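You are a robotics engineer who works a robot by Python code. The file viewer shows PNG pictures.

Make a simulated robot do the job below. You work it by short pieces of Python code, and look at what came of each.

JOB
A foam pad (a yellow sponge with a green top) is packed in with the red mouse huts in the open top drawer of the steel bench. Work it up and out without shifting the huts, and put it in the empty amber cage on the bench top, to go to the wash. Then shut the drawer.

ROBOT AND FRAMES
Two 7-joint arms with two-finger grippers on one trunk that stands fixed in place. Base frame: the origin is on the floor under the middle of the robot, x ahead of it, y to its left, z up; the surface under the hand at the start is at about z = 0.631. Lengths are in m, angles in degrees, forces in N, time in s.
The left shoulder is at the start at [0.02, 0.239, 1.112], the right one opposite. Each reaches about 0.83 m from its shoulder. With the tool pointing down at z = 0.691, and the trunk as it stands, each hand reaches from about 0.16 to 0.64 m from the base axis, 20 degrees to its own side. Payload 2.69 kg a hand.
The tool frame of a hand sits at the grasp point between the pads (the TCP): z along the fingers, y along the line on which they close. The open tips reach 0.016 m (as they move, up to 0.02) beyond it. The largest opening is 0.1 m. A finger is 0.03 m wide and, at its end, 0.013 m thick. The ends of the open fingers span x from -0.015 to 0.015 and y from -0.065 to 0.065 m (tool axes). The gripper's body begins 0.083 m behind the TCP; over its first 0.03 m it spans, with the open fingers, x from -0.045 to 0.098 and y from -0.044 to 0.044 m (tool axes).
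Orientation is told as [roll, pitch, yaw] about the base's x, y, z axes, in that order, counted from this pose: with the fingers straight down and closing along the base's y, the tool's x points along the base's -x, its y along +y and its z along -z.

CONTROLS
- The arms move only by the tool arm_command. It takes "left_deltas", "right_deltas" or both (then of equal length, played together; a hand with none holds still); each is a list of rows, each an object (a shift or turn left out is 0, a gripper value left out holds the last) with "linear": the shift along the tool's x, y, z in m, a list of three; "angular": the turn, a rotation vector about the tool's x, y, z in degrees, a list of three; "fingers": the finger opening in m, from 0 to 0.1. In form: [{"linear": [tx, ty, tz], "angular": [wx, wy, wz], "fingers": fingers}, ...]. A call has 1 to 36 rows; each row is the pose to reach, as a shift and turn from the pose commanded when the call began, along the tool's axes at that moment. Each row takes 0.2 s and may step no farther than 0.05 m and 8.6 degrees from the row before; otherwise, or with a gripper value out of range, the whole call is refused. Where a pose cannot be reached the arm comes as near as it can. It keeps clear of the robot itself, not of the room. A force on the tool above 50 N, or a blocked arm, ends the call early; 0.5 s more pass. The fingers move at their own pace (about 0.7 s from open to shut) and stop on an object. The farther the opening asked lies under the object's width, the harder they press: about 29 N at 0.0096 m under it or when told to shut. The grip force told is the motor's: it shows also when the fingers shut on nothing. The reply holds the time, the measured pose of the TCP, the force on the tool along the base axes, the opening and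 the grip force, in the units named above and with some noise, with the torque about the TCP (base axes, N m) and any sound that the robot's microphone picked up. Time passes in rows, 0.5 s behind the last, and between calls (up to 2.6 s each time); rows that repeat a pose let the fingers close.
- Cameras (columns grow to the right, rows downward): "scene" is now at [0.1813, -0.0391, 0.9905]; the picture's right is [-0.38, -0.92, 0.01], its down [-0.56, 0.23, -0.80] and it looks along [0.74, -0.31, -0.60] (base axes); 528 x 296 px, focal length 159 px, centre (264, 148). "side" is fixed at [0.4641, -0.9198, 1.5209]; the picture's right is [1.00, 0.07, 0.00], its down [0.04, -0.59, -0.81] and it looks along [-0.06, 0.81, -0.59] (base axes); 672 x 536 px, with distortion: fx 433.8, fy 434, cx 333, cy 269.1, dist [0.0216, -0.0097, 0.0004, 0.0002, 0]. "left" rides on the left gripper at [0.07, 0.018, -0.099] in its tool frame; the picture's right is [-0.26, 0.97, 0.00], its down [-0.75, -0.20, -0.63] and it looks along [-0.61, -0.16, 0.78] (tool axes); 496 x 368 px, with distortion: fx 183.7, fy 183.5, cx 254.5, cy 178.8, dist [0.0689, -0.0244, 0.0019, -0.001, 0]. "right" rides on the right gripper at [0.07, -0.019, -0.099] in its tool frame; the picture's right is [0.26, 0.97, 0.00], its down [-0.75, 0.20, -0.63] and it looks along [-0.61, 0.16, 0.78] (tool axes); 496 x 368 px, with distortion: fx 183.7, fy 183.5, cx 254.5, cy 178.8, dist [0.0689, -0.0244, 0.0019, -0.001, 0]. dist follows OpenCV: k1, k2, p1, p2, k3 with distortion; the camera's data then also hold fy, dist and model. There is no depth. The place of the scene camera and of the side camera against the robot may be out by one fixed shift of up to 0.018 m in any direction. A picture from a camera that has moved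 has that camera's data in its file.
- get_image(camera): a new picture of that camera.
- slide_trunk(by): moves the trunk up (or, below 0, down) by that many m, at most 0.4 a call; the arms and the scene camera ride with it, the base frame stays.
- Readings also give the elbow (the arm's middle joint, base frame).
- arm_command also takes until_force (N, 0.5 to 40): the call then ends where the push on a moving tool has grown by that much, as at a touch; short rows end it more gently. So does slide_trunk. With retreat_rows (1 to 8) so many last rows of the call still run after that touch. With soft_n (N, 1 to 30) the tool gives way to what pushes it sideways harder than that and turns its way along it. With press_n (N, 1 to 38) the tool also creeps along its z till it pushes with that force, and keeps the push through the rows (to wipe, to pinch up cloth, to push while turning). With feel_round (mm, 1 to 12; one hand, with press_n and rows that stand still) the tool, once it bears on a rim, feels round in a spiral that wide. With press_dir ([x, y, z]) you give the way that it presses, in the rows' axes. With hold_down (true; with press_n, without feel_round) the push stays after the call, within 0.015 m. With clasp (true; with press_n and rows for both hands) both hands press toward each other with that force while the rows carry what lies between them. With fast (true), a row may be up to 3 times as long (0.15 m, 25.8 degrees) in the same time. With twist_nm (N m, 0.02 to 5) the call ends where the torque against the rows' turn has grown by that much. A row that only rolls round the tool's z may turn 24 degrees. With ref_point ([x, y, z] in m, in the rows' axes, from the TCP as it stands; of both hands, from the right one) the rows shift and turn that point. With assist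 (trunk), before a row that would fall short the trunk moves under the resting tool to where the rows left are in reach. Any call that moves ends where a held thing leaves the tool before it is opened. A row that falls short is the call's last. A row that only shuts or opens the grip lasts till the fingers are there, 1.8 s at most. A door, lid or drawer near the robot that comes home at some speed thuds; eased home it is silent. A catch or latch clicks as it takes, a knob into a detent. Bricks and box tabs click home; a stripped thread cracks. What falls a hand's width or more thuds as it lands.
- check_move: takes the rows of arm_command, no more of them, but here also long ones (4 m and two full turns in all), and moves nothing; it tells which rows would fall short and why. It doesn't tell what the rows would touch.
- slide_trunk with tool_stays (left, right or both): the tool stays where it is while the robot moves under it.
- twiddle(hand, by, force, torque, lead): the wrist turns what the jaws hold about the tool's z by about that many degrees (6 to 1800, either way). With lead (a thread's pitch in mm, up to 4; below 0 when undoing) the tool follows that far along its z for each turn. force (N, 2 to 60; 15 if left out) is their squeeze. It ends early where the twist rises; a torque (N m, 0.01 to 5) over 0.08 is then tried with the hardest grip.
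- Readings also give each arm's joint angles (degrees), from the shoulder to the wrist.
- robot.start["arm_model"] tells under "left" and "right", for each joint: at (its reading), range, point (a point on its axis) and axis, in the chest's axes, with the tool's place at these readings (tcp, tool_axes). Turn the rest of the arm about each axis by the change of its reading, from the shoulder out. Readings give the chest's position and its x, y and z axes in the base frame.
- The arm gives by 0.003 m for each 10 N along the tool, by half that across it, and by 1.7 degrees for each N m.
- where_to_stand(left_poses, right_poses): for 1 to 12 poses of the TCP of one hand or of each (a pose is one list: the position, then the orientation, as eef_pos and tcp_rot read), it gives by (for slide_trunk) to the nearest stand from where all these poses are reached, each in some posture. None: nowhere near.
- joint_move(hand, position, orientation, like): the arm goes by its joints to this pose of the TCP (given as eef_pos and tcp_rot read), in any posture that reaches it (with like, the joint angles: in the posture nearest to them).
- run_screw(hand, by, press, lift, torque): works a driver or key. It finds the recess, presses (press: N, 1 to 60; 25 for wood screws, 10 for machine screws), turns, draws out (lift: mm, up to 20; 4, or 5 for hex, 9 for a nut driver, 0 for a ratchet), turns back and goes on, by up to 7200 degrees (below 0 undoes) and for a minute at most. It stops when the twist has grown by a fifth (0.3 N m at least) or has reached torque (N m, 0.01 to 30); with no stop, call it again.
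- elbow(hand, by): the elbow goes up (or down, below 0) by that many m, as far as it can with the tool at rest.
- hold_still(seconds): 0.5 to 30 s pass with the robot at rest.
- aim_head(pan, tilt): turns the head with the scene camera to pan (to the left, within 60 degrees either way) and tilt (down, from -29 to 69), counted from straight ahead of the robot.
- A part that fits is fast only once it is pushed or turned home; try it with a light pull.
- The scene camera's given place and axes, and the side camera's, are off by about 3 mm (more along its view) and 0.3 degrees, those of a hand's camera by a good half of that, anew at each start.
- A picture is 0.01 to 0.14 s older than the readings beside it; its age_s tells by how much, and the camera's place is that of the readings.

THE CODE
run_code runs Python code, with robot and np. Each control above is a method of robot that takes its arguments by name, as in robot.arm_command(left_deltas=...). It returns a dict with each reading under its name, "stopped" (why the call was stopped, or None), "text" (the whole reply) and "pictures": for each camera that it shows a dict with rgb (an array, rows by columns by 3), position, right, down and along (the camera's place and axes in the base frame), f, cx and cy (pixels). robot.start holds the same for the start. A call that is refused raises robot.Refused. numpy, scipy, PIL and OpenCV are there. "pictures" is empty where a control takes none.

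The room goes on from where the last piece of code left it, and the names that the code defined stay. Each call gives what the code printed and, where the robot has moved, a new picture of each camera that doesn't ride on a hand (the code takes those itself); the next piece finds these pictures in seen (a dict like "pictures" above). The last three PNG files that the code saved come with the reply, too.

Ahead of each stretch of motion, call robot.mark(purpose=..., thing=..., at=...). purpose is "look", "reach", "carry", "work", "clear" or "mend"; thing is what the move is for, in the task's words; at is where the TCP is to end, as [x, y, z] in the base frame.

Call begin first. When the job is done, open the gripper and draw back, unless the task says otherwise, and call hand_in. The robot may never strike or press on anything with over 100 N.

Request:
begin()

```text
The code runs in /workdir/runs/start0.
time: 0.0
left_eef_pos: [0.3617, -0.0586, 1.312]
left_tcp_rot: [0.1, 0.1, 0.0]
left_wrist_force: [0.7, 0.3, 0.0]
left_wrist_torque: [-0.02, 0.02, -0.02]
left_width: 0.0999
left_grasp_force: 0.1
left_joint angles: [159.5, -15.9, 44.8, 43.6, -4.7, -110.3, 45.2]
left_elbow: [0.1452, 0.1302, 1.3885]
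right_eef_pos: [0.3351, -0.388, 1.1976]
right_tcp_rot: [0.3, 0.9, 0.0]
right_wrist_force: [0.2, -0.6, 0.5]
right_wrist_torque: [0.01, -0.02, -0.01]
right_width: 0.0998
right_grasp_force: 0.0
right_joint angles: [171.9, -11.5, -40.4, 100.1, 14.3, -81.4, -41.9]
right_elbow: [0.0835, -0.1952, 1.4259]
trunk travel left (down, up): [-0.339, 0.351]
chest position: [0.0183, -0.0001, 1.1114]
chest axes: [[0.9999, 0.0003, -0.0172], [-0.0003, 1.0, 0.0001], [0.0172, 0.0, 0.9999]]
head pan, tilt: [-22.6, 36.1]
at 0 s; pictures: scene, side
```

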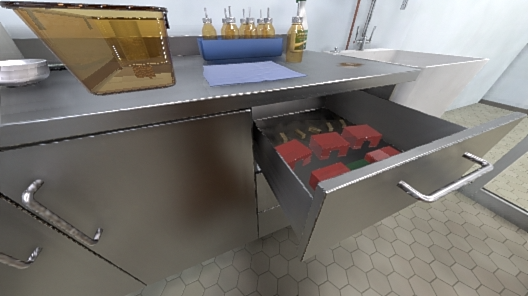

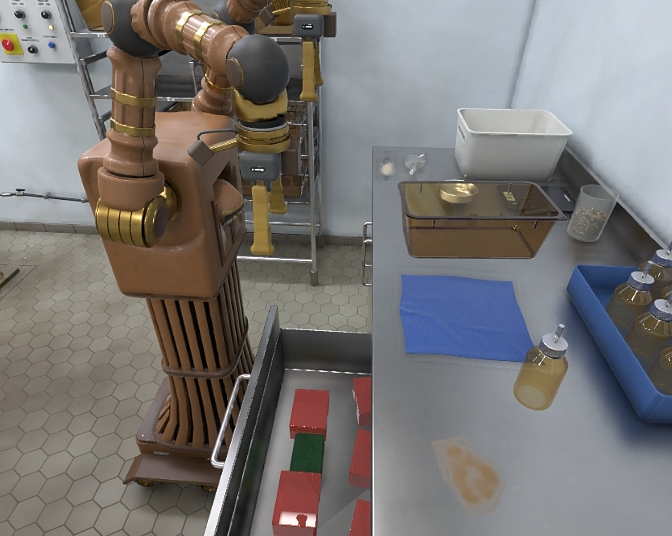

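```python
from PIL import Image
import cv2, json
print(robot.start.keys())
print(robot.start['arm_model'])
pics={}
for c in ['scene','side','left','right']:
    r=robot.get_image(camera=c)
    p=r['pictures'][c]; pics[c]=p
    print(c,{k:v for k,v in p.items() if k!='rgb'})
def save(p,name,box=None,s=2):
    a=p['rgb'] if isinstance(p,dict) else p
    im=Image.fromarray(np.asarray(a).astype(np.uint8))
    if box: im=im.crop(box)
    im=im.resize((int(im.width*s),int(im.height*s)),Image.BICUBIC); im.save(name)
save(pics['right'],'r.png',s=2.5)
save(pics['left'],'l.png',s=2.5)
save(pics['side'],'s.png',(190,290,420,536),4)
```

```text
dict_keys(['stopped', 'text', 'time', 'left_eef_pos', 'left_tcp_rot', 'left_wrist_force', 'left_wrist_torque', 'left_width', 'left_grasp_force', 'left_joint angles', 'left_elbow', 'right_eef_pos', 'right_tcp_rot', 'right_wrist_force', 'right_wrist_torque', 'right_width', 'right_grasp_force', 'right_joint angles', 'right_elbow', 'trunk travel left (down, up)', 'chest position', 'chest axes', 'head pan, tilt', 'pictures', 'arm_model'])
{'left': {'at': [159.48, -15.94, 44.77, 43.61, -4.73, -110.25, 45.17], 'range': [[-66.0, 170.0], [-23.0, 147.0], [-147.0, 147.0], [2.0, 144.0], [-164.0, 164.0], [-115.0, 115.0], [-172.0, 172.0]], 'point': [[0.0009, 0.1698, 0.0004], [0.0009, 0.2389, 0.0004], [0.032, 0.2123, 0.0881], [0.1224, 0.1303, 0.2802], [0.1779, 0.0758, 0.3426], [0.3093, -0.059, 0.4168], [0.3112, -0.0589, 0.3618]], 'axis': [[0.0, -1.0, 0.0001], [-0.9425, 0.0, 0.3343], [-0.3215, 0.2746, -0.9062], [0.729, 0.6826, -0.0517], [-0.6496, 0.666, -0.3668], [-0.7087, -0.7051, -0.0251], [-0.0334, -0.002, 0.9994]], 'slides': [False, False, False, False, False, False, False], 'tcp': [0.3162, -0.0586, 0.2119], 'tool_axes': [[-0.9994, -0.0002, -0.0334], [-0.0003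, 1.0, 0.002], [0.0334, 0.002, -0.9994]]}, 'right': {'at': [171.92, -11.45, -40.41, 100.1, 14.28, -81.42, -41.89], 'range': [[-66.0, 170.0], [-23.0, 147.0], [-147.0, 147.0], [2.0, 144.0], [-164.0, 164.0], [-115.0, 115.0], [-172.0, 172.0]], 'point': [[0.0009, -0.1697, 0.0005], [0.0009, -0.2388, 0.0005], [0.0126, -0.2195, 0.0945], [0.0628, -0.1935, 0.315], [0.1406, -0.2539, 0.3304], [0.29, -0.3875, 0.3026], [0.291, -0.3874, 0.2476]], 'axis': [[0.0, -1.0, 0.0001], [0.9923, 0.0, -0.1236], [0.1211, 0.1986, 0.9726], [0.6246, 0.7463, -0.2302], [0.7384, -0.6603, -0.1373], [-0.668, -0.744, -0.0146], [0.0187, 0.0028, -0.9998]], 'slides': [False, False, False, False, False, False, False], 'tcp': [0.2938, -0.3869, 0.0977], 'tool_axes': [[-0.9998, 0.0006, -0.0187], [0.0006, 1.0, 0.0028], [0.0187, 0.0028, -0.9998]]}}
scene {'position': array([ 0.1813, -0.0391,  0.9905]), 'right': array([-0.3833, -0.9236,  0.0065]), 'down': array([-0.5578,  0.2258, -0.7987]), 'along': array([ 0.7362, -0.3098, -0.6018]), 'f': 158.7, 'cx': 264.0, 'cy': 148.0, 'age_s': 0.032}
side {'position': array([ 0.4641, -0.9198,  1.5209]), 'right': array([0.9973, 0.0736, 0.    ]), 'down': array([ 0.0433, -0.5873, -0.8082]), 'along': array([-0.0595,  0.806 , -0.5889]), 'f': 433.8, 'cx': 333.0, 'cy': 269.1, 'fy': 434.0, 'dist': array([ 0.0216, -0.0097,  0.0004,  0.0002,  0.    ]), 'model': 'radial', 'age_s': 0.053}
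left {'position': array([ 0.2916, -0.0401,  1.4109]), 'right': array([0.2562, 0.9666, 0.0019]), 'down': array([ 0.751 , -0.2002,  0.6292]), 'along': array([ 0.6085, -0.1598, -0.7772]), 'f': 183.7, 'cx': 254.5, 'cy': 178.8, 'fy': 183.5, 'dist': array([ 0.0689, -0.0244,  0.0019, -0.001 ,  0.    ]), 'model': 'radial', 'age_s': 0.048}
right {'position': array([ 0.2661, -0.4057,  1.298 ]), 'right': array([-0.2584,  0.966 ,  0.0071]), 'down': array([0.7596, 0.1987, 0.6192]), 'along': array([ 0.5968,  0.1654, -0.7851]), 'f': 183.7, 'cx': 254.5, 'cy': 178.8, 'fy': 183.5, 'dist': array([ 0.0689, -0.0244,  0.0019, -0.001 ,  0.    ]), 'model': 'radial', 'age_s': 0.042}
at 0 s; pictures: r.png, l.png, s.png
```

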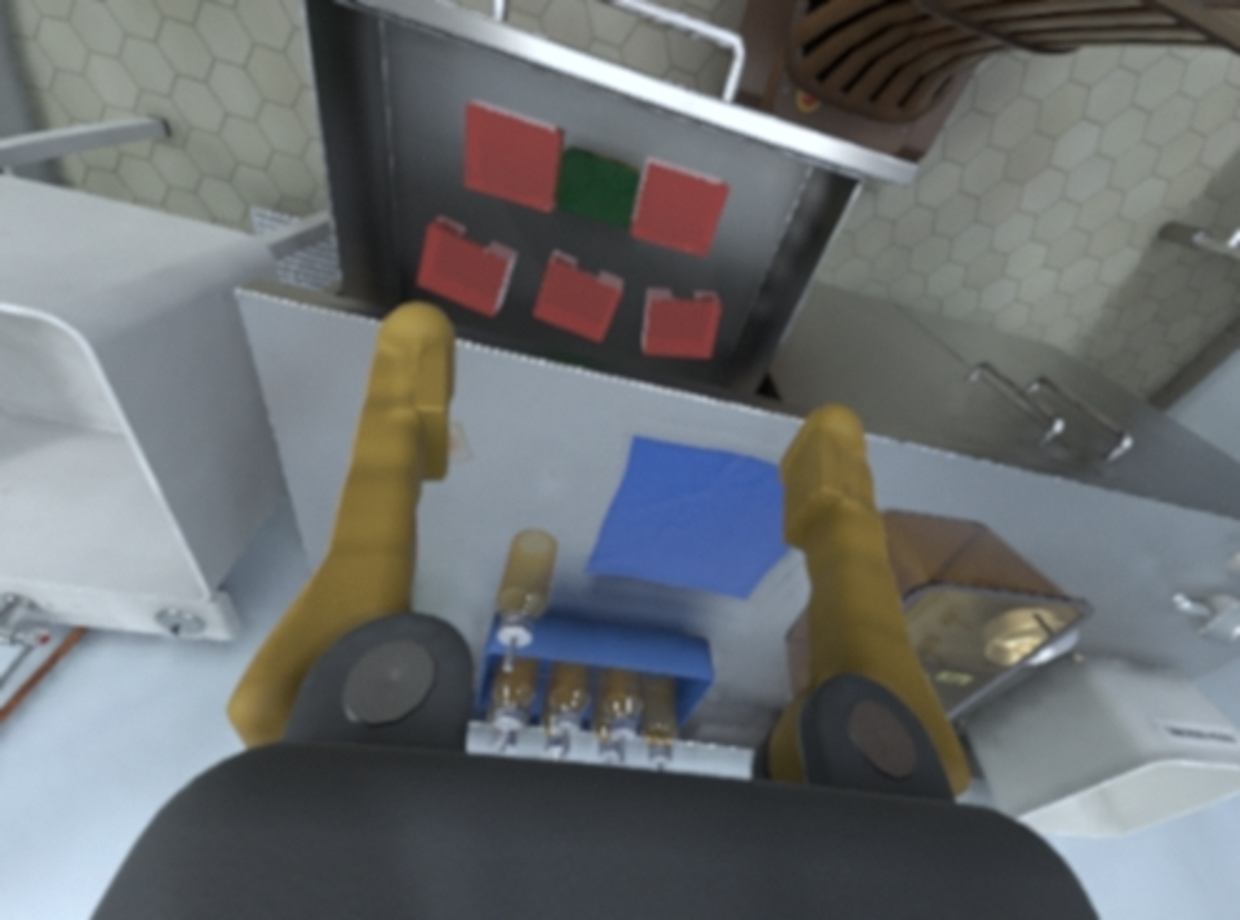

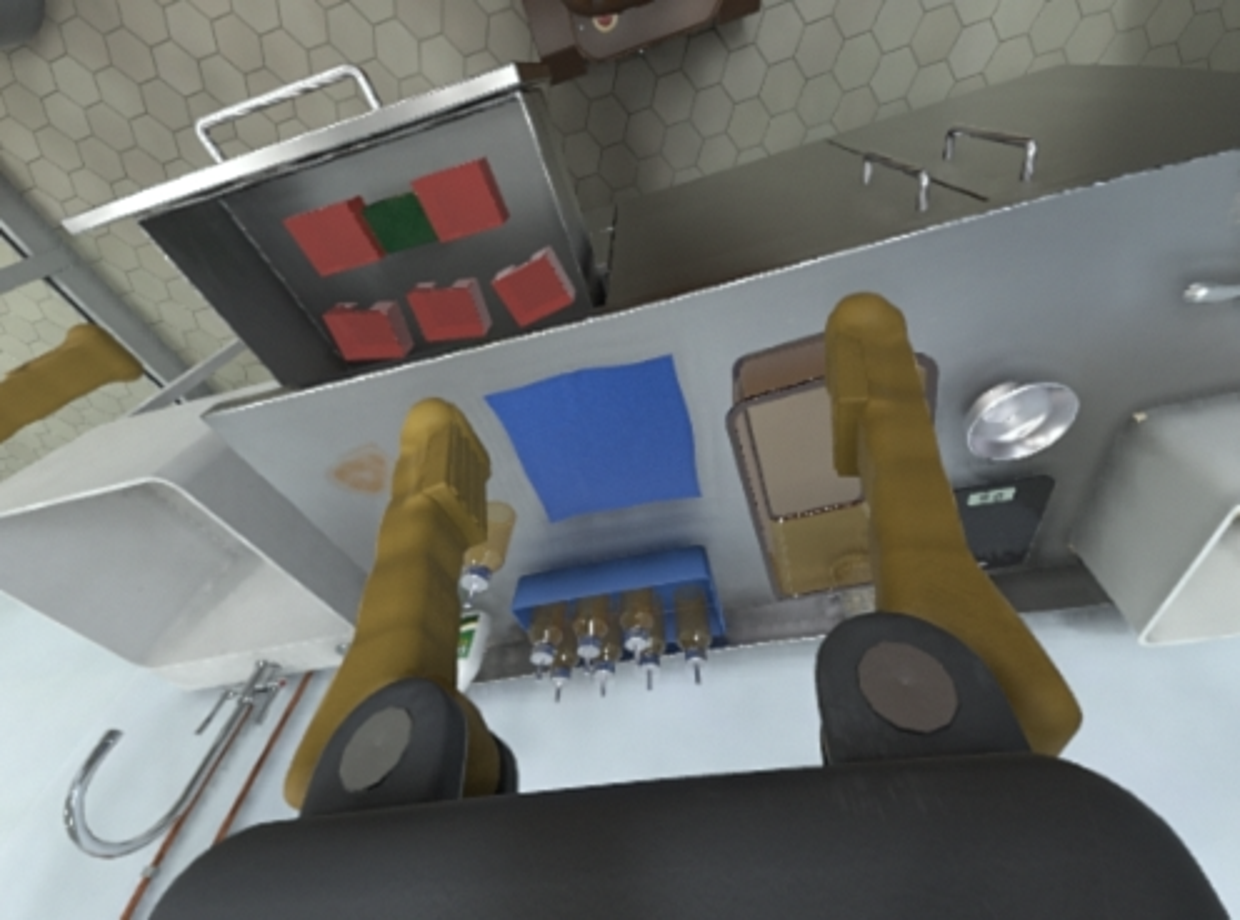

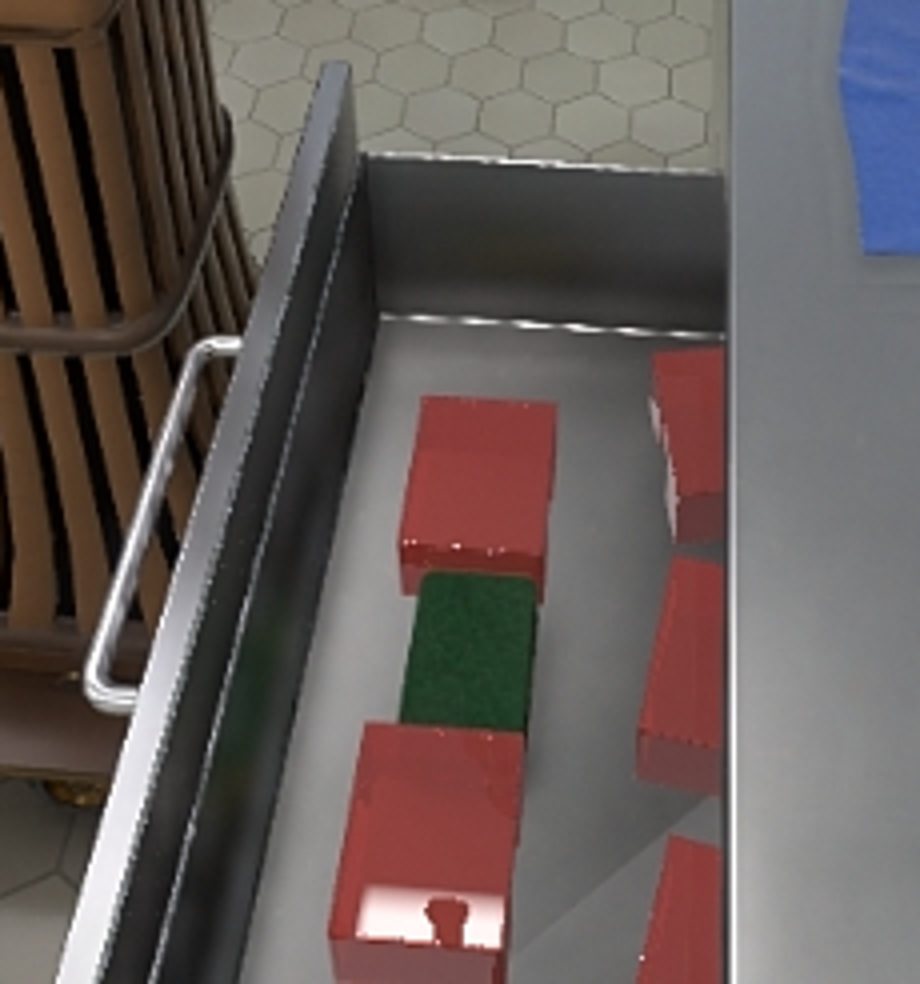

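```python
def grid(p,name,box,s):
    a=np.asarray(p['rgb']).astype(np.uint8)
    x0,y0,x1,y1=box
    im=cv2.resize(a[y0:y1,x0:x1],None,fx=s,fy=s,interpolation=cv2.INTER_CUBIC)
    st=10 if (x1-x0)<200 else 20
    for x in range((x0//st+1)*st,x1,st):
        X=int((x-x0+0.5)*s); cv2.line(im,(X,0),(X,8),(255,255,0),1); cv2.putText(im,str(x),(X-12,20),0,0.38,(255,255,0),1)
    for y in range((y0//st+1)*st,y1,st):
        Y=int((y-y0+0.5)*s); cv2.line(im,(0,Y),(8,Y),(255,255,0),1); cv2.putText(im,str(y),(10,Y+4),0,0.38,(255,255,0),1)
    Image.fromarray(im).save(name)
grid(pics['right'],'r.png',(160,20,320,160),7)
grid(pics['left'],'l.png',(90,30,250,160),7)
grid(pics['scene'],'s.png',(240,70,528,280),4)
```

```text
at 0 s; pictures: r.png, l.png, s.png
```

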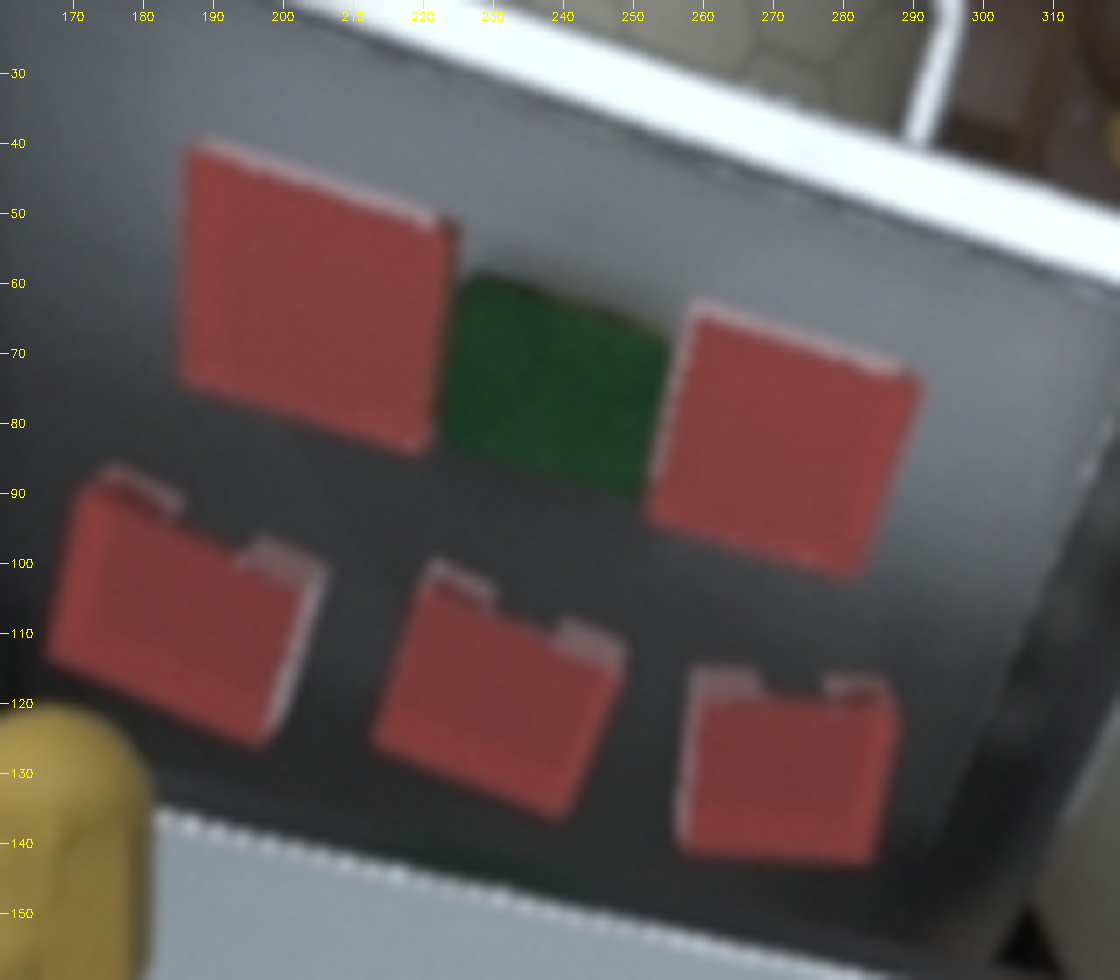

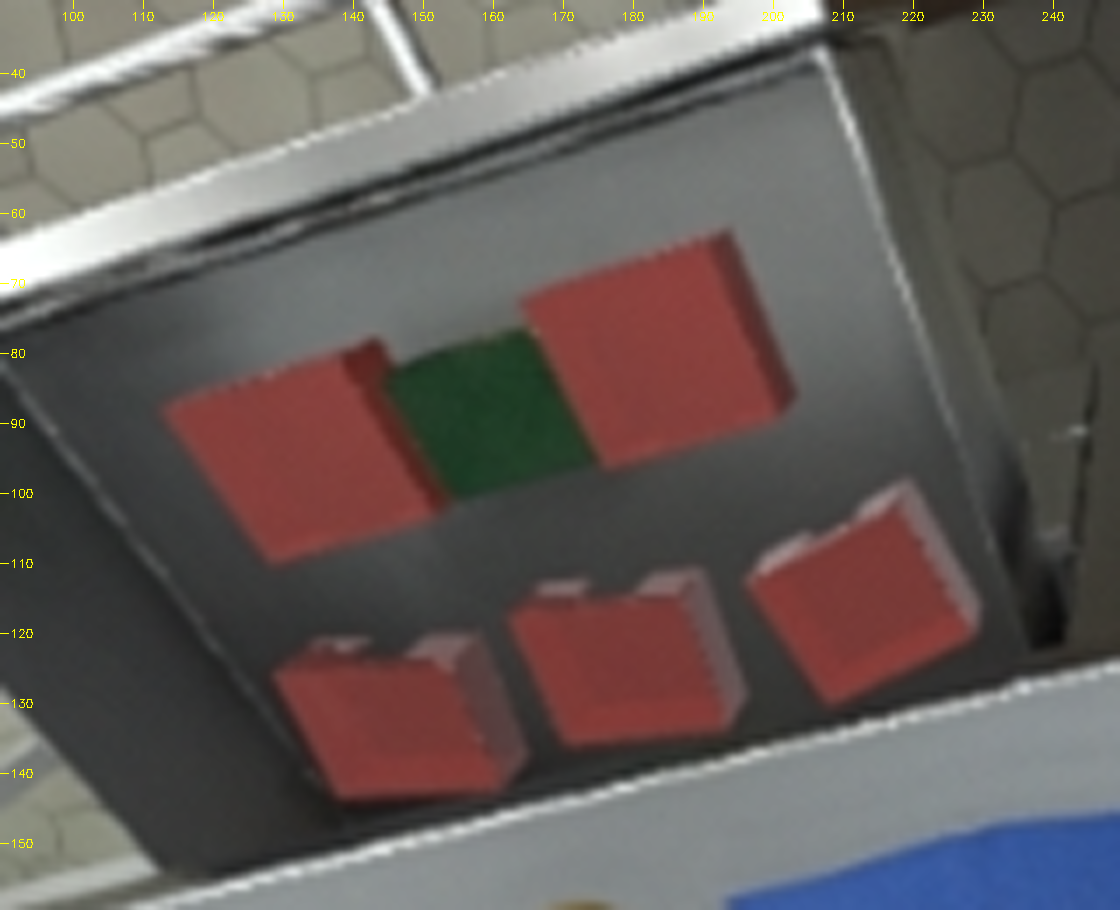

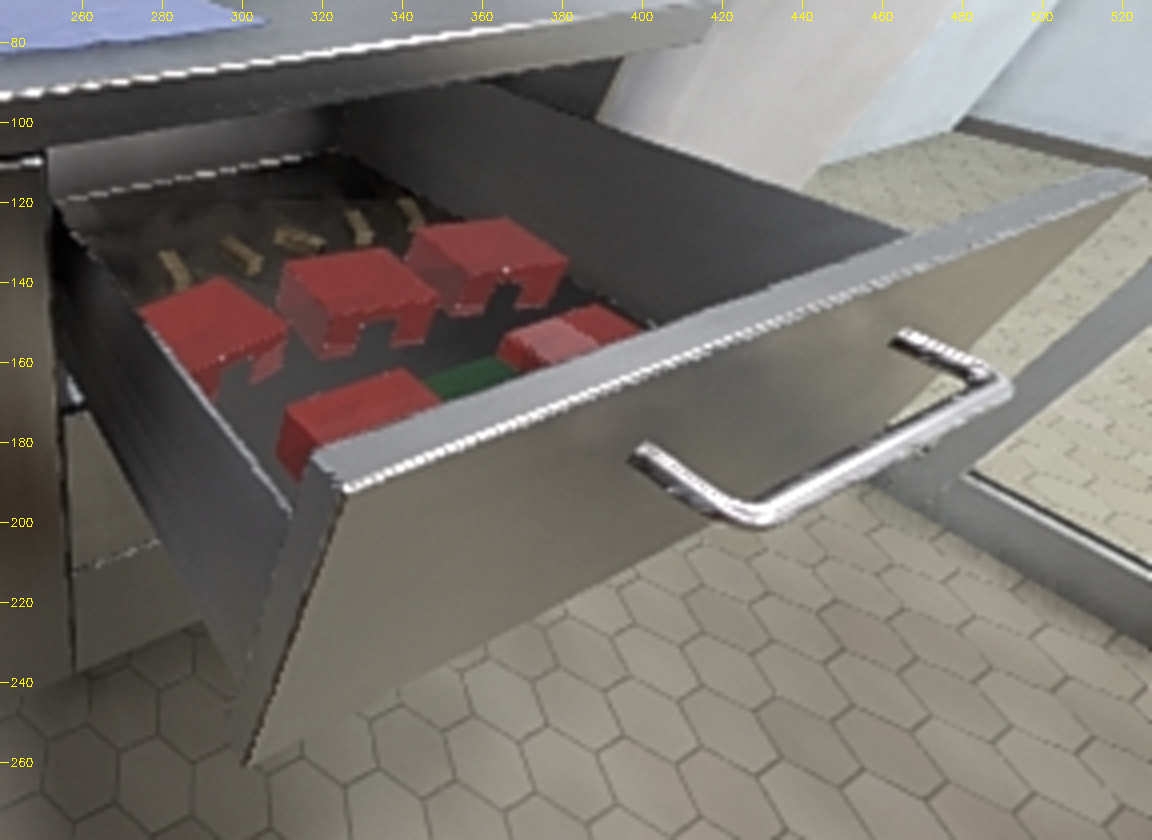

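```python
np.set_printoptions(precision=4,suppress=True,linewidth=150)
def ray(p,u,v):
    K=np.array([[p['f'],0,p['cx']],[0,p.get('fy',p['f']),p['cy']],[0,0,1.]])
    d=p.get('dist',np.zeros(5))
    xy=cv2.undistortPoints(np.array([[[u,v]]],float),K,np.array(d,float))[0,0]
    r=xy[0]*np.array(p['right'])+xy[1]*np.array(p['down'])+np.array(p['along'])
    return np.array(p['position'],float),r/np.linalg.norm(r)
def proj(p,X):
    X=np.atleast_2d(X)-np.array(p['position'])
    c=np.stack([X@p['right'],X@p['down'],X@p['along']],1)
    K=np.array([[p['f'],0,p['cx']],[0,p.get('fy',p['f']),p['cy']],[0,0,1.]])
    uv,_=cv2.projectPoints(c,np.zeros(3),np.zeros(3),K,np.array(p.get('dist',np.zeros(5)),float))
    return uv[:,0]
def tri(obs):
    A=np.zeros((3,3));b=np.zeros(3);rs=[]
    for p,u,v in obs:
        o,d=ray(p,u,v);M=np.eye(3)-np.outer(d,d);A+=M;b+=M@o;rs.append((o,M))
    X=np.linalg.solve(A,b)
    return X,[round(float(np.linalg.norm(M@(X-o))),4) for o,M in rs]
def onz(p,u,v,z):
    o,d=ray(p,u,v);return o+d*(z-o[2])/d[2]
def px(X,Y,box,s): return (box[0]+X/s-0.5,box[1]+Y/s-0.5)
R=lambda X,Y:(pics['right'],*px(X,Y,(160,20),7))
L=lambda X,Y:(pics['left'],*px(X,Y,(90,30),7))
C=lambda X,Y:(pics['scene'],*px(X,Y,(240,70),4))
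S=lambda X,Y:(pics['side'],*px(X,Y,(190,290),4))
T={
'hutR near,-y':[R(187,147),L(160,408),S(329,935)],
'hutR near,+y':[R(440,228),L(340,351),S(365,723)],
'hutR far,-y':[R(180,382),L(274,566),S(507,949),C(597,306)],
'hutR far,+y':[R(422,458),L(432,517),S(525,731),C(500,335)],
'hutL near,-y':[R(697,317),L(519,300),S(400,541)],
'hutL near,+y':[R(924,381),L(712,236),S(422,396)],
'hutL far,-y':[R(646,520),L(606,470),S(546,550),C(403,368)],
'hutL far,+y':[R(858,582),L(780,416),S(557,403),C(286,406)],
}
for k,o in T.items():
    print(k,tri(o),'  hands only',tri(o[:2]))
for z in [0.66,0.67,0.68]:
    print(z,[onz(*R(*q),z) for q in [(462,268),(672,338),(640,500),(435,440)]])
    print('  ',[onz(*S(*q),z) for q in [(421,572),(540,578),(527,730),(400,722)]])
    print('  ',[onz(*L(*q),z) for q in [(386,372),(524,326),(598,464),(452,500)]])
R2=lambda X,Y:(pics['right'],*px(X,Y,(0,0),2.5))
L2=lambda X,Y:(pics['left'],*px(X,Y,(0,0),2.5))
print('front top +y outer',tri([R2(919,164),L2(514,65),S(322,62),C(340,491)]))
print('front top +y inner',tri([R2(912,183),L2(521,83),S(349,63),C(312,456)]))
print('front top -y outer',tri([L2(63,222),C(1147,180)]))
print('front top -y inner',tri([L2(72,234),C(1103,169)]))
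print('handle corner +y',tri([R2(738,42),L2(352,70),S(203,346),C(758,516)]))
print('handle corner -y',tri([L2(200,125),S(95,695),C(1003,388)]))
print('bench corner',tri([R2(237,290),L2(203,415)]))
print('cloth corner',tri([R2(634,437),L2(486,397),(pics['side'],406,353)]))
print('cloth corner',tri([R2(587,572),L2(551,521),(pics['side'],533,362)]))
print('cloth corner',tri([R2(748,597),L2(700,496),(pics['side'],512,281)]))
grid(pics['side'],'s.png',(380,150,600,280),5)
grid(pics['left'],'l.png',(270,110,430,270),6)
grid(pics['scene'],'c.png',(0,0,200,120),5)
```

```text
hutR near,-y (array([ 0.3299, -0.5641,  0.6912]), [0.0024, 0.0017, 0.0023])   hands only (array([ 0.3317, -0.5673,  0.6843]), [0.001, 0.001])
hutR near,+y (array([ 0.3291, -0.467 ,  0.6888]), [0.0062, 0.0046, 0.0034])   hands only (array([ 0.3321, -0.4753,  0.6659]), [0.0015, 0.0015])
hutR far,-y (array([ 0.4083, -0.5647,  0.6919]), [0.002, 0.004, 0.0006, 0.0033])   hands only (array([ 0.4124, -0.5699,  0.6791]), [0.0001, 0.0001])
hutR far,+y (array([ 0.4085, -0.4658,  0.6919]), [0.0035, 0.0012, 0.0025, 0.0015])   hands only (array([ 0.4106, -0.4691,  0.6852]), [0.0017, 0.0017])
hutL near,-y (array([ 0.3305, -0.3666,  0.693 ]), [0.0041, 0.0027, 0.0025])   hands only (array([ 0.3324, -0.3694,  0.6806]), [0.0012, 0.0012])
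hutL near,+y (array([ 0.3286, -0.2678,  0.6881]), [0.0059, 0.0038, 0.0039])   hands only (array([ 0.3313, -0.2696,  0.6703]), [0.0009, 0.0009])
hutL far,-y (array([ 0.4082, -0.3672,  0.6926]), [0.0043, 0.0028, 0.0026, 0.0013])   hands only (array([ 0.4116, -0.3706,  0.6787]), [0.0007, 0.0007])
hutL far,+y (array([ 0.4076, -0.2689,  0.6919]), [0.0046, 0.0026, 0.0026, 0.0002])   hands only (array([ 0.4106, -0.2703,  0.6803]), [0.0018, 0.0018])
0.66 [array([ 0.3449, -0.4656,  0.66  ]), array([ 0.3457, -0.3765,  0.66  ]), array([ 0.4093, -0.3743,  0.66  ]), array([ 0.4097, -0.4674,  0.66  ])]
   [array([ 0.3378, -0.3609,  0.66  ]), array([ 0.4039, -0.3598,  0.66  ]), array([ 0.405 , -0.4463,  0.66  ]), array([ 0.3395, -0.4468,  0.66  ])]
   [array([ 0.3448, -0.4623,  0.66  ]), array([ 0.343 , -0.3826,  0.66  ]), array([ 0.4102, -0.3814,  0.66  ]), array([ 0.4078, -0.4676,  0.66  ])]
0.67 [array([ 0.3437, -0.4647,  0.67  ]), array([ 0.3445, -0.3769,  0.67  ]), array([ 0.4071, -0.3748,  0.67  ]), array([ 0.4075, -0.4665,  0.67  ])]
   [array([ 0.3392, -0.3674,  0.67  ]), array([ 0.4046, -0.3663,  0.67  ]), array([ 0.4056, -0.4518,  0.67  ]), array([ 0.3409, -0.4523,  0.67  ])]
   [array([ 0.3441, -0.4567,  0.67  ]), array([ 0.3423, -0.378 ,  0.67  ]), array([ 0.4086, -0.3769,  0.67  ]), array([ 0.4062, -0.4619,  0.67  ])]
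0.68 [array([ 0.3424, -0.4638,  0.68  ]), array([ 0.3432, -0.3774,  0.68  ]), array([ 0.4049, -0.3753,  0.68  ]), array([ 0.4052, -0.4655,  0.68  ])]
   [array([ 0.3407, -0.3739,  0.68  ]), array([ 0.4053, -0.3728,  0.68  ]), array([ 0.4063, -0.4573,  0.68  ]), array([ 0.3424, -0.4578,  0.68  ])]
   [array([ 0.3434, -0.451 ,  0.68  ]), array([ 0.3417, -0.3734,  0.68  ]), array([ 0.407 , -0.3723,  0.68  ]), array([ 0.4047, -0.4562,  0.68  ])]
front top +y outer (array([ 0.2605, -0.1516,  0.8395]), [0.0068, 0.0024, 0.0063, 0.0024])
front top +y inner (array([ 0.2745, -0.1506,  0.8402]), [0.0053, 0.0019, 0.0044, 0.0011])
front top -y outer (array([ 0.2602, -0.6804,  0.8456]), [0.0039, 0.0039])
front top -y inner (array([ 0.2741, -0.6822,  0.8456]), [0.0023, 0.0023])
handle corner +y (array([ 0.2221, -0.3236,  0.7889]), [0.0049, 0.0029, 0.0033, 0.0028])
handle corner -y (array([ 0.2206, -0.5121,  0.7854]), [0.0036, 0.0009, 0.0033])
bench corner (array([ 0.5023, -0.7057,  0.8755]), [0.001, 0.001])
cloth corner (array([ 0.5639, -0.3231,  0.8873]), [0.004, 0.0025, 0.0024])
cloth corner (array([ 0.8059, -0.3278,  0.8924]), [0.0042, 0.0051, 0.0049])
cloth corner (array([ 0.8244, -0.0759,  0.8854]), [0.0059, 0.0006, 0.0063])
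at 0 s; pictures: s.png, l.png, c.png
```

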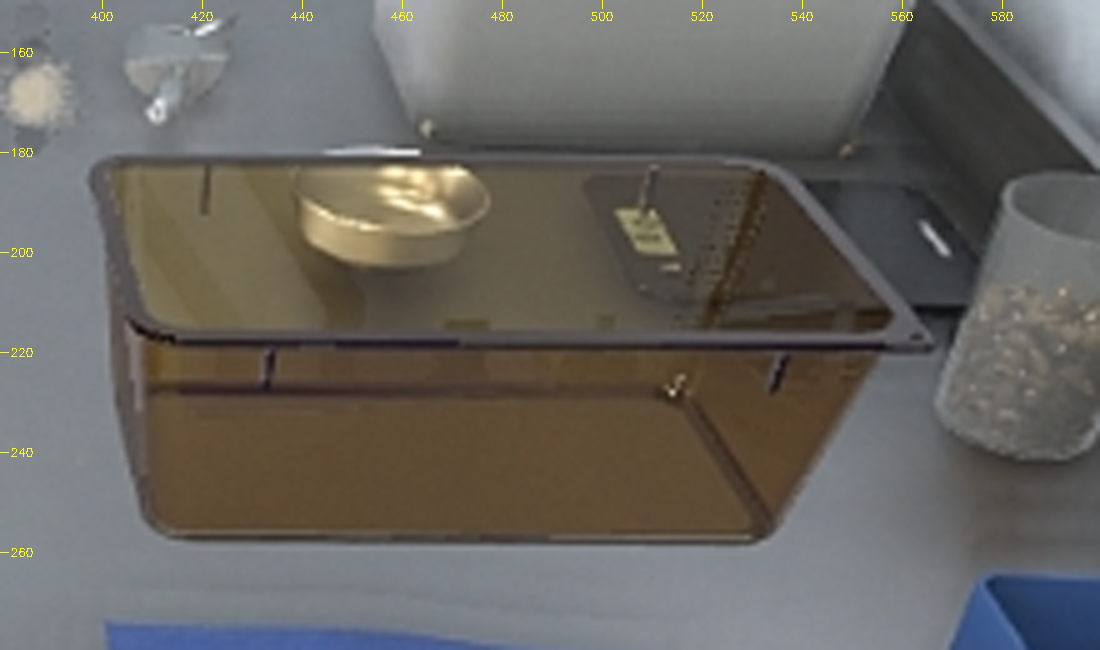

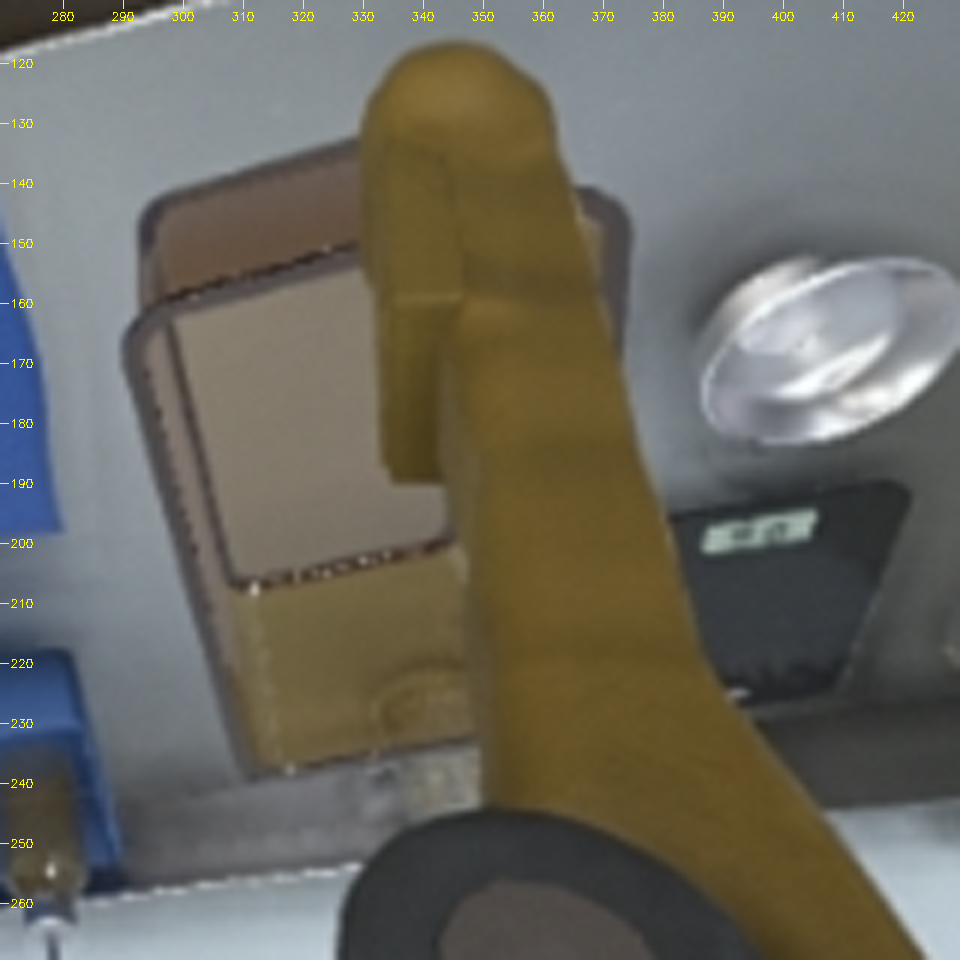

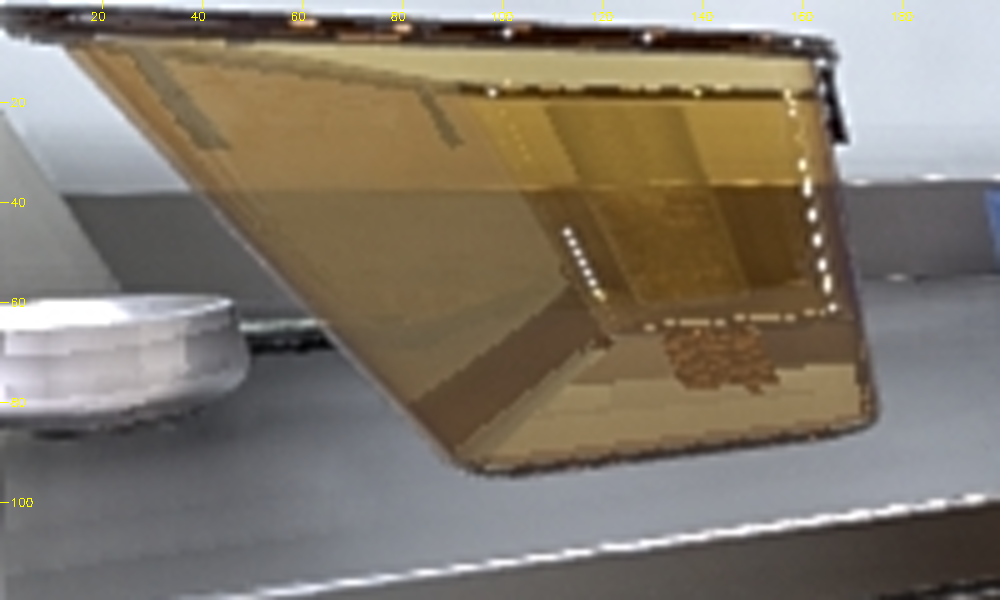

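```python
S3=lambda X,Y:(pics['side'],*px(X,Y,(380,150),5))
L3=lambda X,Y:(pics['left'],*px(X,Y,(270,110),6))
C3=lambda X,Y:(pics['scene'],*px(X,Y,(0,0),5))
print('rim near -y',tri([S3(138,335),L3(130,328),C3(832,42)]))
print('rim near +y',tri([S3(95,163),L3(620,200),C3(2,12)]))
print('rim far -y',tri([S3(930,346),L3(245,782)]))
print('bottom near -y',tri([S3(152,532),L3(146,202),C3(876,424)]))
print('bottom far -y',tri([S3(768,538),L3(232,590)]))
for z in (1.02,1.03):
  print(z,[onz(*S3(*q),z) for q in [(138,335),(95,163),(930,346),(780,162)]])
print([onz(*S3(*q),0.888) for q in [(152,532),(768,538),(680,390)]],onz(*C3(462,470),0.888),onz(*C3(876,424),0.888))
print('bench edge',[onz(pics['side'],u,v,0.886) for u,v in [(372,530),(372,330),(372,150)]])
print('bench edge',[onz(*R2(*q),0.886) for q in [(460,341),(780,403),(1100,487)]])
print('bench edge',[onz(*L2(*q),0.886) for q in [(300,391),(600,314),(1100,185)]])
print('rear huts',[onz(*R(*q),0.69) for q in [(78,492),(310,585),(265,748),(45,657),(425,585),(622,677),(560,823),(370,742),(695,697),(902,712),(872,865),(683,852)]])
print('drawer floor corner',onz(*S(380,317),0.631), 'side top',tri([S(365,155),L(820,52)]))
from scipy.spatial.transform import Rotation as Rot
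R0=np.diag([-1.,1,-1])
def Rm(rpy): return Rot.from_euler('xyz',rpy,degrees=True).as_matrix()@R0
def rpy(M): return Rot.from_matrix(M@R0.T).as_euler('xyz',degrees=True)
for yaw in (90,-90):
    g=[0.375,-0.417,0.655,0,0,yaw]
    print(yaw,robot.where_to_stand(right_poses=[g])['text'])
    for y2 in (0,45,90,-90,135,180):
        print('  ',y2,robot.where_to_stand(right_poses=[[0.66,0.09,0.92,0,0,y2]])['text'])
```

```text
rim near -y (array([ 0.5727, -0.0191,  1.0205]), [0.0033, 0.0025, 0.0049])
rim near +y (array([0.5628, 0.1706, 1.0194]), [0.004, 0.0021, 0.0052])
rim far -y (array([0.9364, 0.0049, 1.0178]), [0.0014, 0.0014])
bottom near -y (array([0.5913, 0.0064, 0.8931]), [0.0029, 0.0028, 0.0044])
bottom far -y (array([0.9039, 0.0282, 0.893 ]), [0.0004, 0.0004])
1.02 [array([ 0.5717, -0.0122,  1.02  ]), array([0.5605, 0.1765, 1.02  ]), array([0.9361, 0.0033, 1.02  ]), array([0.9273, 0.203 , 1.02  ])]
1.03 [array([ 0.5695, -0.0303,  1.03  ]), array([0.5586, 0.1546, 1.03  ]), array([ 0.9267, -0.0151,  1.03  ]), array([0.918 , 0.1806, 1.03  ])]
[array([0.594 , 0.0188, 0.888 ]), array([0.9079, 0.0364, 0.888 ]), array([0.9024, 0.1848, 0.888 ])] [0.5929 0.1491 0.888 ] [0.6044 0.0038 0.888 ]
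bench edge [array([ 0.4969, -0.6459,  0.886 ]), array([ 0.4968, -0.2595,  0.886 ]), array([0.4954, 0.7625, 0.886 ])]
bench edge [array([ 0.4961, -0.5159,  0.886 ]), array([ 0.4821, -0.1889,  0.886 ]), array([0.4961, 0.2249, 0.886 ])]
bench edge [array([ 0.4967, -0.5459,  0.886 ]), array([ 0.4932, -0.1384,  0.886 ]), array([0.498 , 0.3734, 0.886 ])]
rear huts [array([ 0.4636, -0.6075,  0.69  ]), array([ 0.4753, -0.51  ,  0.69  ]), array([ 0.5575, -0.5244,  0.69  ]), array([ 0.54  , -0.6236,  0.69  ]), array([ 0.4617, -0.4606,  0.69  ]), array([ 0.4785, -0.3654,  0.69  ]), array([ 0.5586, -0.3783,  0.69  ]), array([ 0.5411, -0.476 ,  0.69  ]), array([ 0.4788, -0.3295,  0.69  ]), array([ 0.4606, -0.2312,  0.69  ]), array([ 0.5403, -0.2162,  0.69  ]), array([ 0.5581, -0.3135,  0.69  ])]
drawer floor corner [ 0.2791 -0.1575  0.631 ] side top (array([ 0.2817, -0.1665,  0.7867]), [0.0, 0.0])
90 by: 0.0
   0 by: None
   45 by: None
   90 by: None
   -90 by: None
   135 by: None
   180 by: None
-90 by: 0.0
   0 by: None
   45 by: None
   90 by: None
   -90 by: None
   135 by: None
   180 by: None
at 0 s; pictures: scene, side
```

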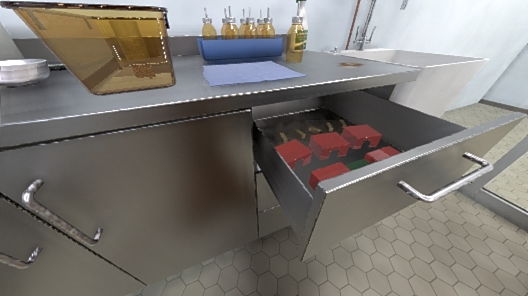

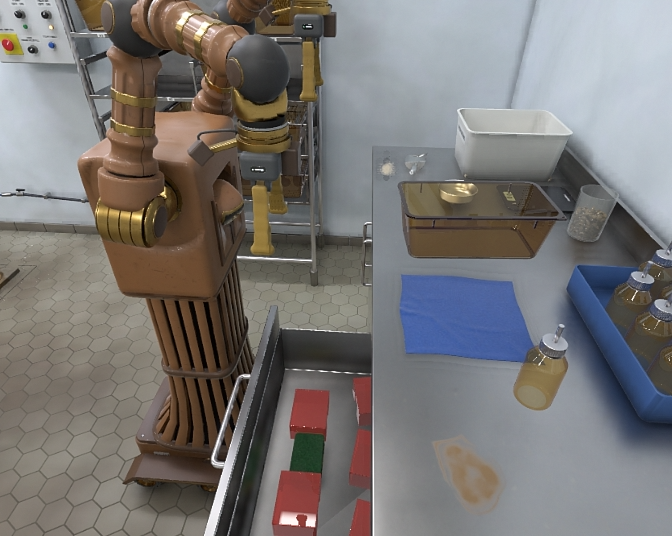

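```python
p=pics['side']
a=np.asarray(p['rgb']).astype(np.uint8).copy()
box=(170,0,350,270);s=4
im=cv2.resize(a[box[1]:box[3],box[0]:box[2]],None,fx=s,fy=s,interpolation=cv2.INTER_CUBIC)
st=robot.start
P=np.array(st['right_eef_pos']);M=Rm(st['right_tcp_rot'])
for zz in [0.016,0,-0.05,-0.083,-0.113,-0.15,-0.18,-0.205]:
    for xx in [-0.06,-0.045,0,0.045,0.098]:
        uv=proj(p,P+M@np.array([xx,0,zz]))[0]
        cv2.circle(im,(int((uv[0]-box[0]+.5)*s),int((uv[1]-box[1]+.5)*s)),2,(0,255,0),-1)
Image.fromarray(im).save('s.png')
def tilted(t,a,roll=0):
    t,a=np.radians([t,a])
    z=np.array([np.sin(t)*np.cos(a),np.sin(t)*np.sin(a),-np.cos(t)])
    x=np.array([np.cos(t)*np.cos(a),np.cos(t)*np.sin(a),np.sin(t)])
    return np.stack([x,np.cross(z,x),z],1)@Rot.from_euler('z',roll,degrees=True).as_matrix()
am=st['arm_model']['right'];pt=np.array(am['point'])
print([np.linalg.norm(pt[i]-pt[j]) for i,j in [(1,3),(3,5)]],np.linalg.norm(pt[5]-am['tcp']))
for t,a_,pos in [(35,20,[0.67,0.08,0.94]),(35,20,[0.68,0.085,0.94]),(40,20,[0.69,0.09,0.945]),(40,20,[0.70,0.09,0.945]),(30,20,[0.66,0.08,0.94]),(30,20,[0.67,0.08,0.94])]:
    M=tilted(t,a_);w=np.array(pos)-0.205*M[:,2]
    print(t,a_,pos,w,np.linalg.norm(w-[0.019,-0.239,1.112]),robot.where_to_stand(right_poses=[pos+list(rpy(M))])['text'])
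for t,a_,pos in [(0,0,[0.64,0.09,0.915]),(10,0,[0.66,0.09,0.915]),(15,0,[0.67,0.09,0.915])]:
    M=tilted(t,a_);w=np.array(pos)-0.205*M[:,2]
    print('left',t,a_,pos,w,np.linalg.norm(w-[0.019,0.239,1.112]),robot.where_to_stand(left_poses=[pos+list(rpy(M))])['text'])
```

```text
[np.float64(0.3237189367337042), np.float64(0.2990143809250652)] 0.20493611199590958
35 20 [0.67, 0.08, 0.94] [0.5595 0.0398 1.1079] 0.6081826023054253 by: None
35 20 [0.68, 0.085, 0.94] [0.5695 0.0448 1.1079] 0.6193618319601718 by: None
40 20 [0.69, 0.09, 0.945] [0.5662 0.0449 1.102 ] 0.616536424664437 by: None
40 20 [0.7, 0.09, 0.945] [0.5762 0.0449 1.102 ] 0.6254283888395468 by: None
30 20 [0.66, 0.08, 0.94] [0.5637 0.0449 1.1175] 0.6142736950398959 by: None
30 20 [0.67, 0.08, 0.94] [0.5737 0.0449 1.1175] 0.6231579274512649 by: None
left 0 0 [0.64, 0.09, 0.915] [0.64 0.09 1.12] 0.63867519131402 by: None
left 10 0 [0.66, 0.09, 0.915] [0.6244 0.09   1.1169] 0.6234874499270678 by: None
left 15 0 [0.67, 0.09, 0.915] [0.6169 0.09   1.113 ] 0.6162278634420211 by: None
at 0 s; pictures: scene, side, s.png
```

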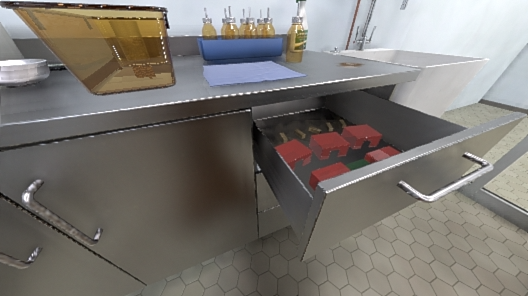

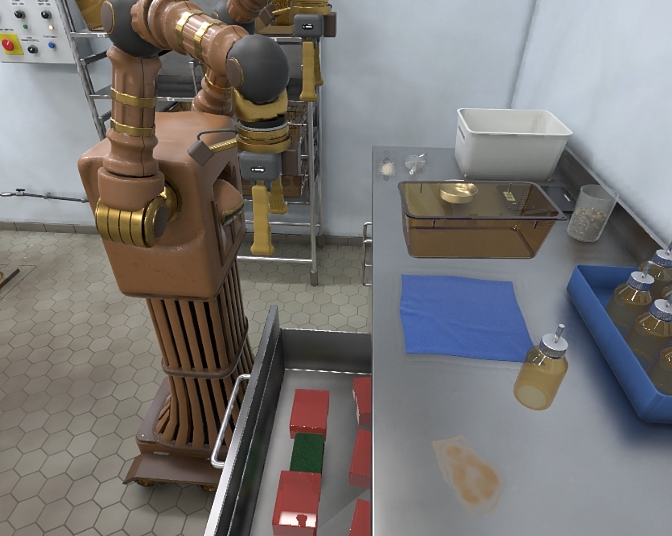

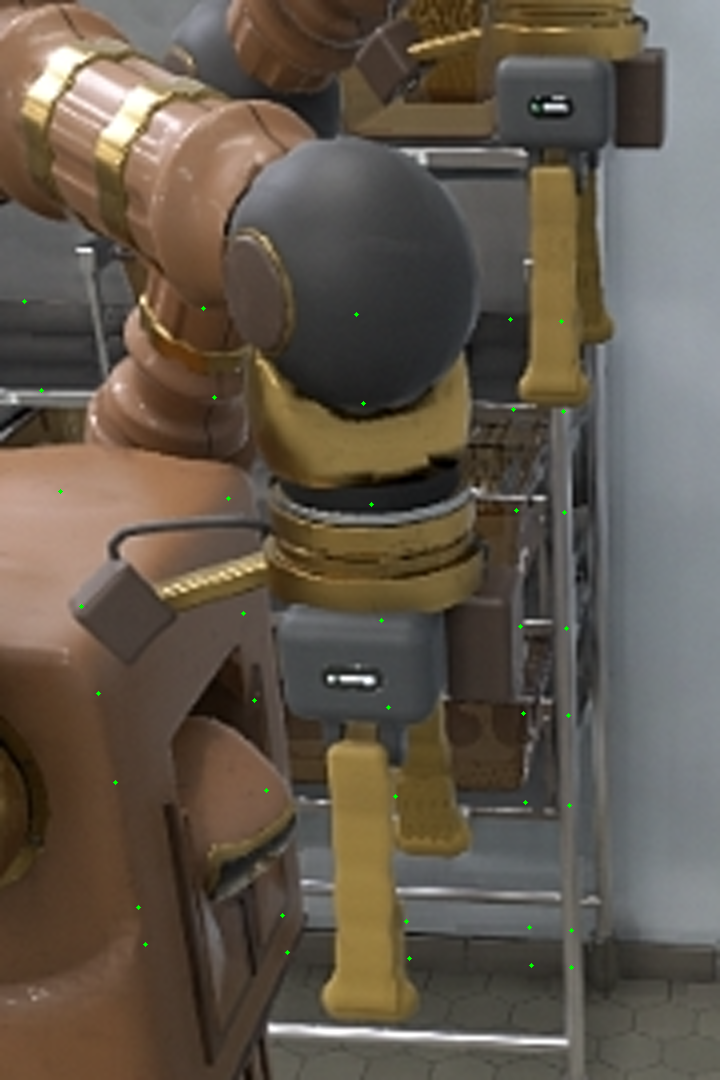

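```python
cmd={h:(np.array(st[h+'_eef_pos'],float),Rm(st[h+'_tcp_rot'])) for h in ('left','right')}
def rows_of(h,poses,base=None):
    P0,M0=base or cmd[h];out=[]
    for q in poses:
        P,M=q[0],q[1]
        r={'linear':[float(v) for v in M0.T@(np.array(P)-P0)],'angular':[float(v) for v in Rot.from_matrix(M0.T@M).as_rotvec(degrees=True)]}
        if len(q)>2 and q[2] is not None: r['fingers']=float(q[2])
        out.append(r)
    return out
Mg=Rm([0,0,-90])
Lp=([0.33,0.32,1.22],Rm([0,0,0]))
for t,a_,pos in [(35,20,[0.67,0.08,0.94]),(35,20,[0.68,0.085,0.94]),(35,20,[0.66,0.07,0.94]),(40,20,[0.67,0.075,0.945]),(45,25,[0.68,0.085,0.955])]:
    M=tilted(t,a_);w=np.array(pos)-0.205*M[:,2]
    path=[([0.375,-0.417,0.9],Mg),([0.375,-0.417,0.655],Mg),([0.375,-0.417,1.0],Mg),([0.55,-0.15,1.1],tilted(25,45)),(np.array(pos)+[0,0,0.15],M),(pos,M)]
    r=robot.check_move(right_deltas=rows_of('right',path),left_deltas=rows_of('left',[Lp]*len(path)))
    print(t,a_,pos,np.linalg.norm(w-[0.019,-0.239,1.112]),r['text'],'\n')
```

```text
35 20 [0.67, 0.08, 0.94] 0.6081826023054253 right hand would fall short: row 5, 6 (row 5: the arm would meet the robot's body; short by 0.118 m and 12.0 degrees; another posture of the arm reaches the last pose; with assist the robot looks for a place from which the rows are in reach) 

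35 20 [0.68, 0.085, 0.94] 0.6193618319601718 right hand would fall short: row 5, 6 (row 5: the arm would meet the robot's body; short by 0.131 m and 13.0 degrees; another posture of the arm reaches the last pose; with assist the robot looks for a place from which the rows are in reach) 

35 20 [0.66, 0.07, 0.94] 0.5947270253903254 right hand would fall short: row 5, 6 (row 5: the arm would meet the robot's body; short by 0.108 m and 12.0 degrees; another posture of the arm reaches the last pose; with assist the robot looks for a place from which the rows are in reach) 

40 20 [0.67, 0.075, 0.945] 0.5918928995097638 right hand would fall short: row 5, 6 (row 5: the arm would meet the robot's body; short by 0.105 m and 13.0 degrees; another posture of the arm reaches the last pose; with assist the robot looks for a place from which the rows are in reach) 

45 25 [0.68, 0.085, 0.955] 0.5913363192305827 right hand would fall short: row 5, 6 (row 5: the arm would meet the robot's body; short by 0.096 m and 12.0 degrees; another posture of the arm reaches the last pose; with assist the robot looks for a place from which the rows are in reach)
at 0 s; pictures: scene, side
```

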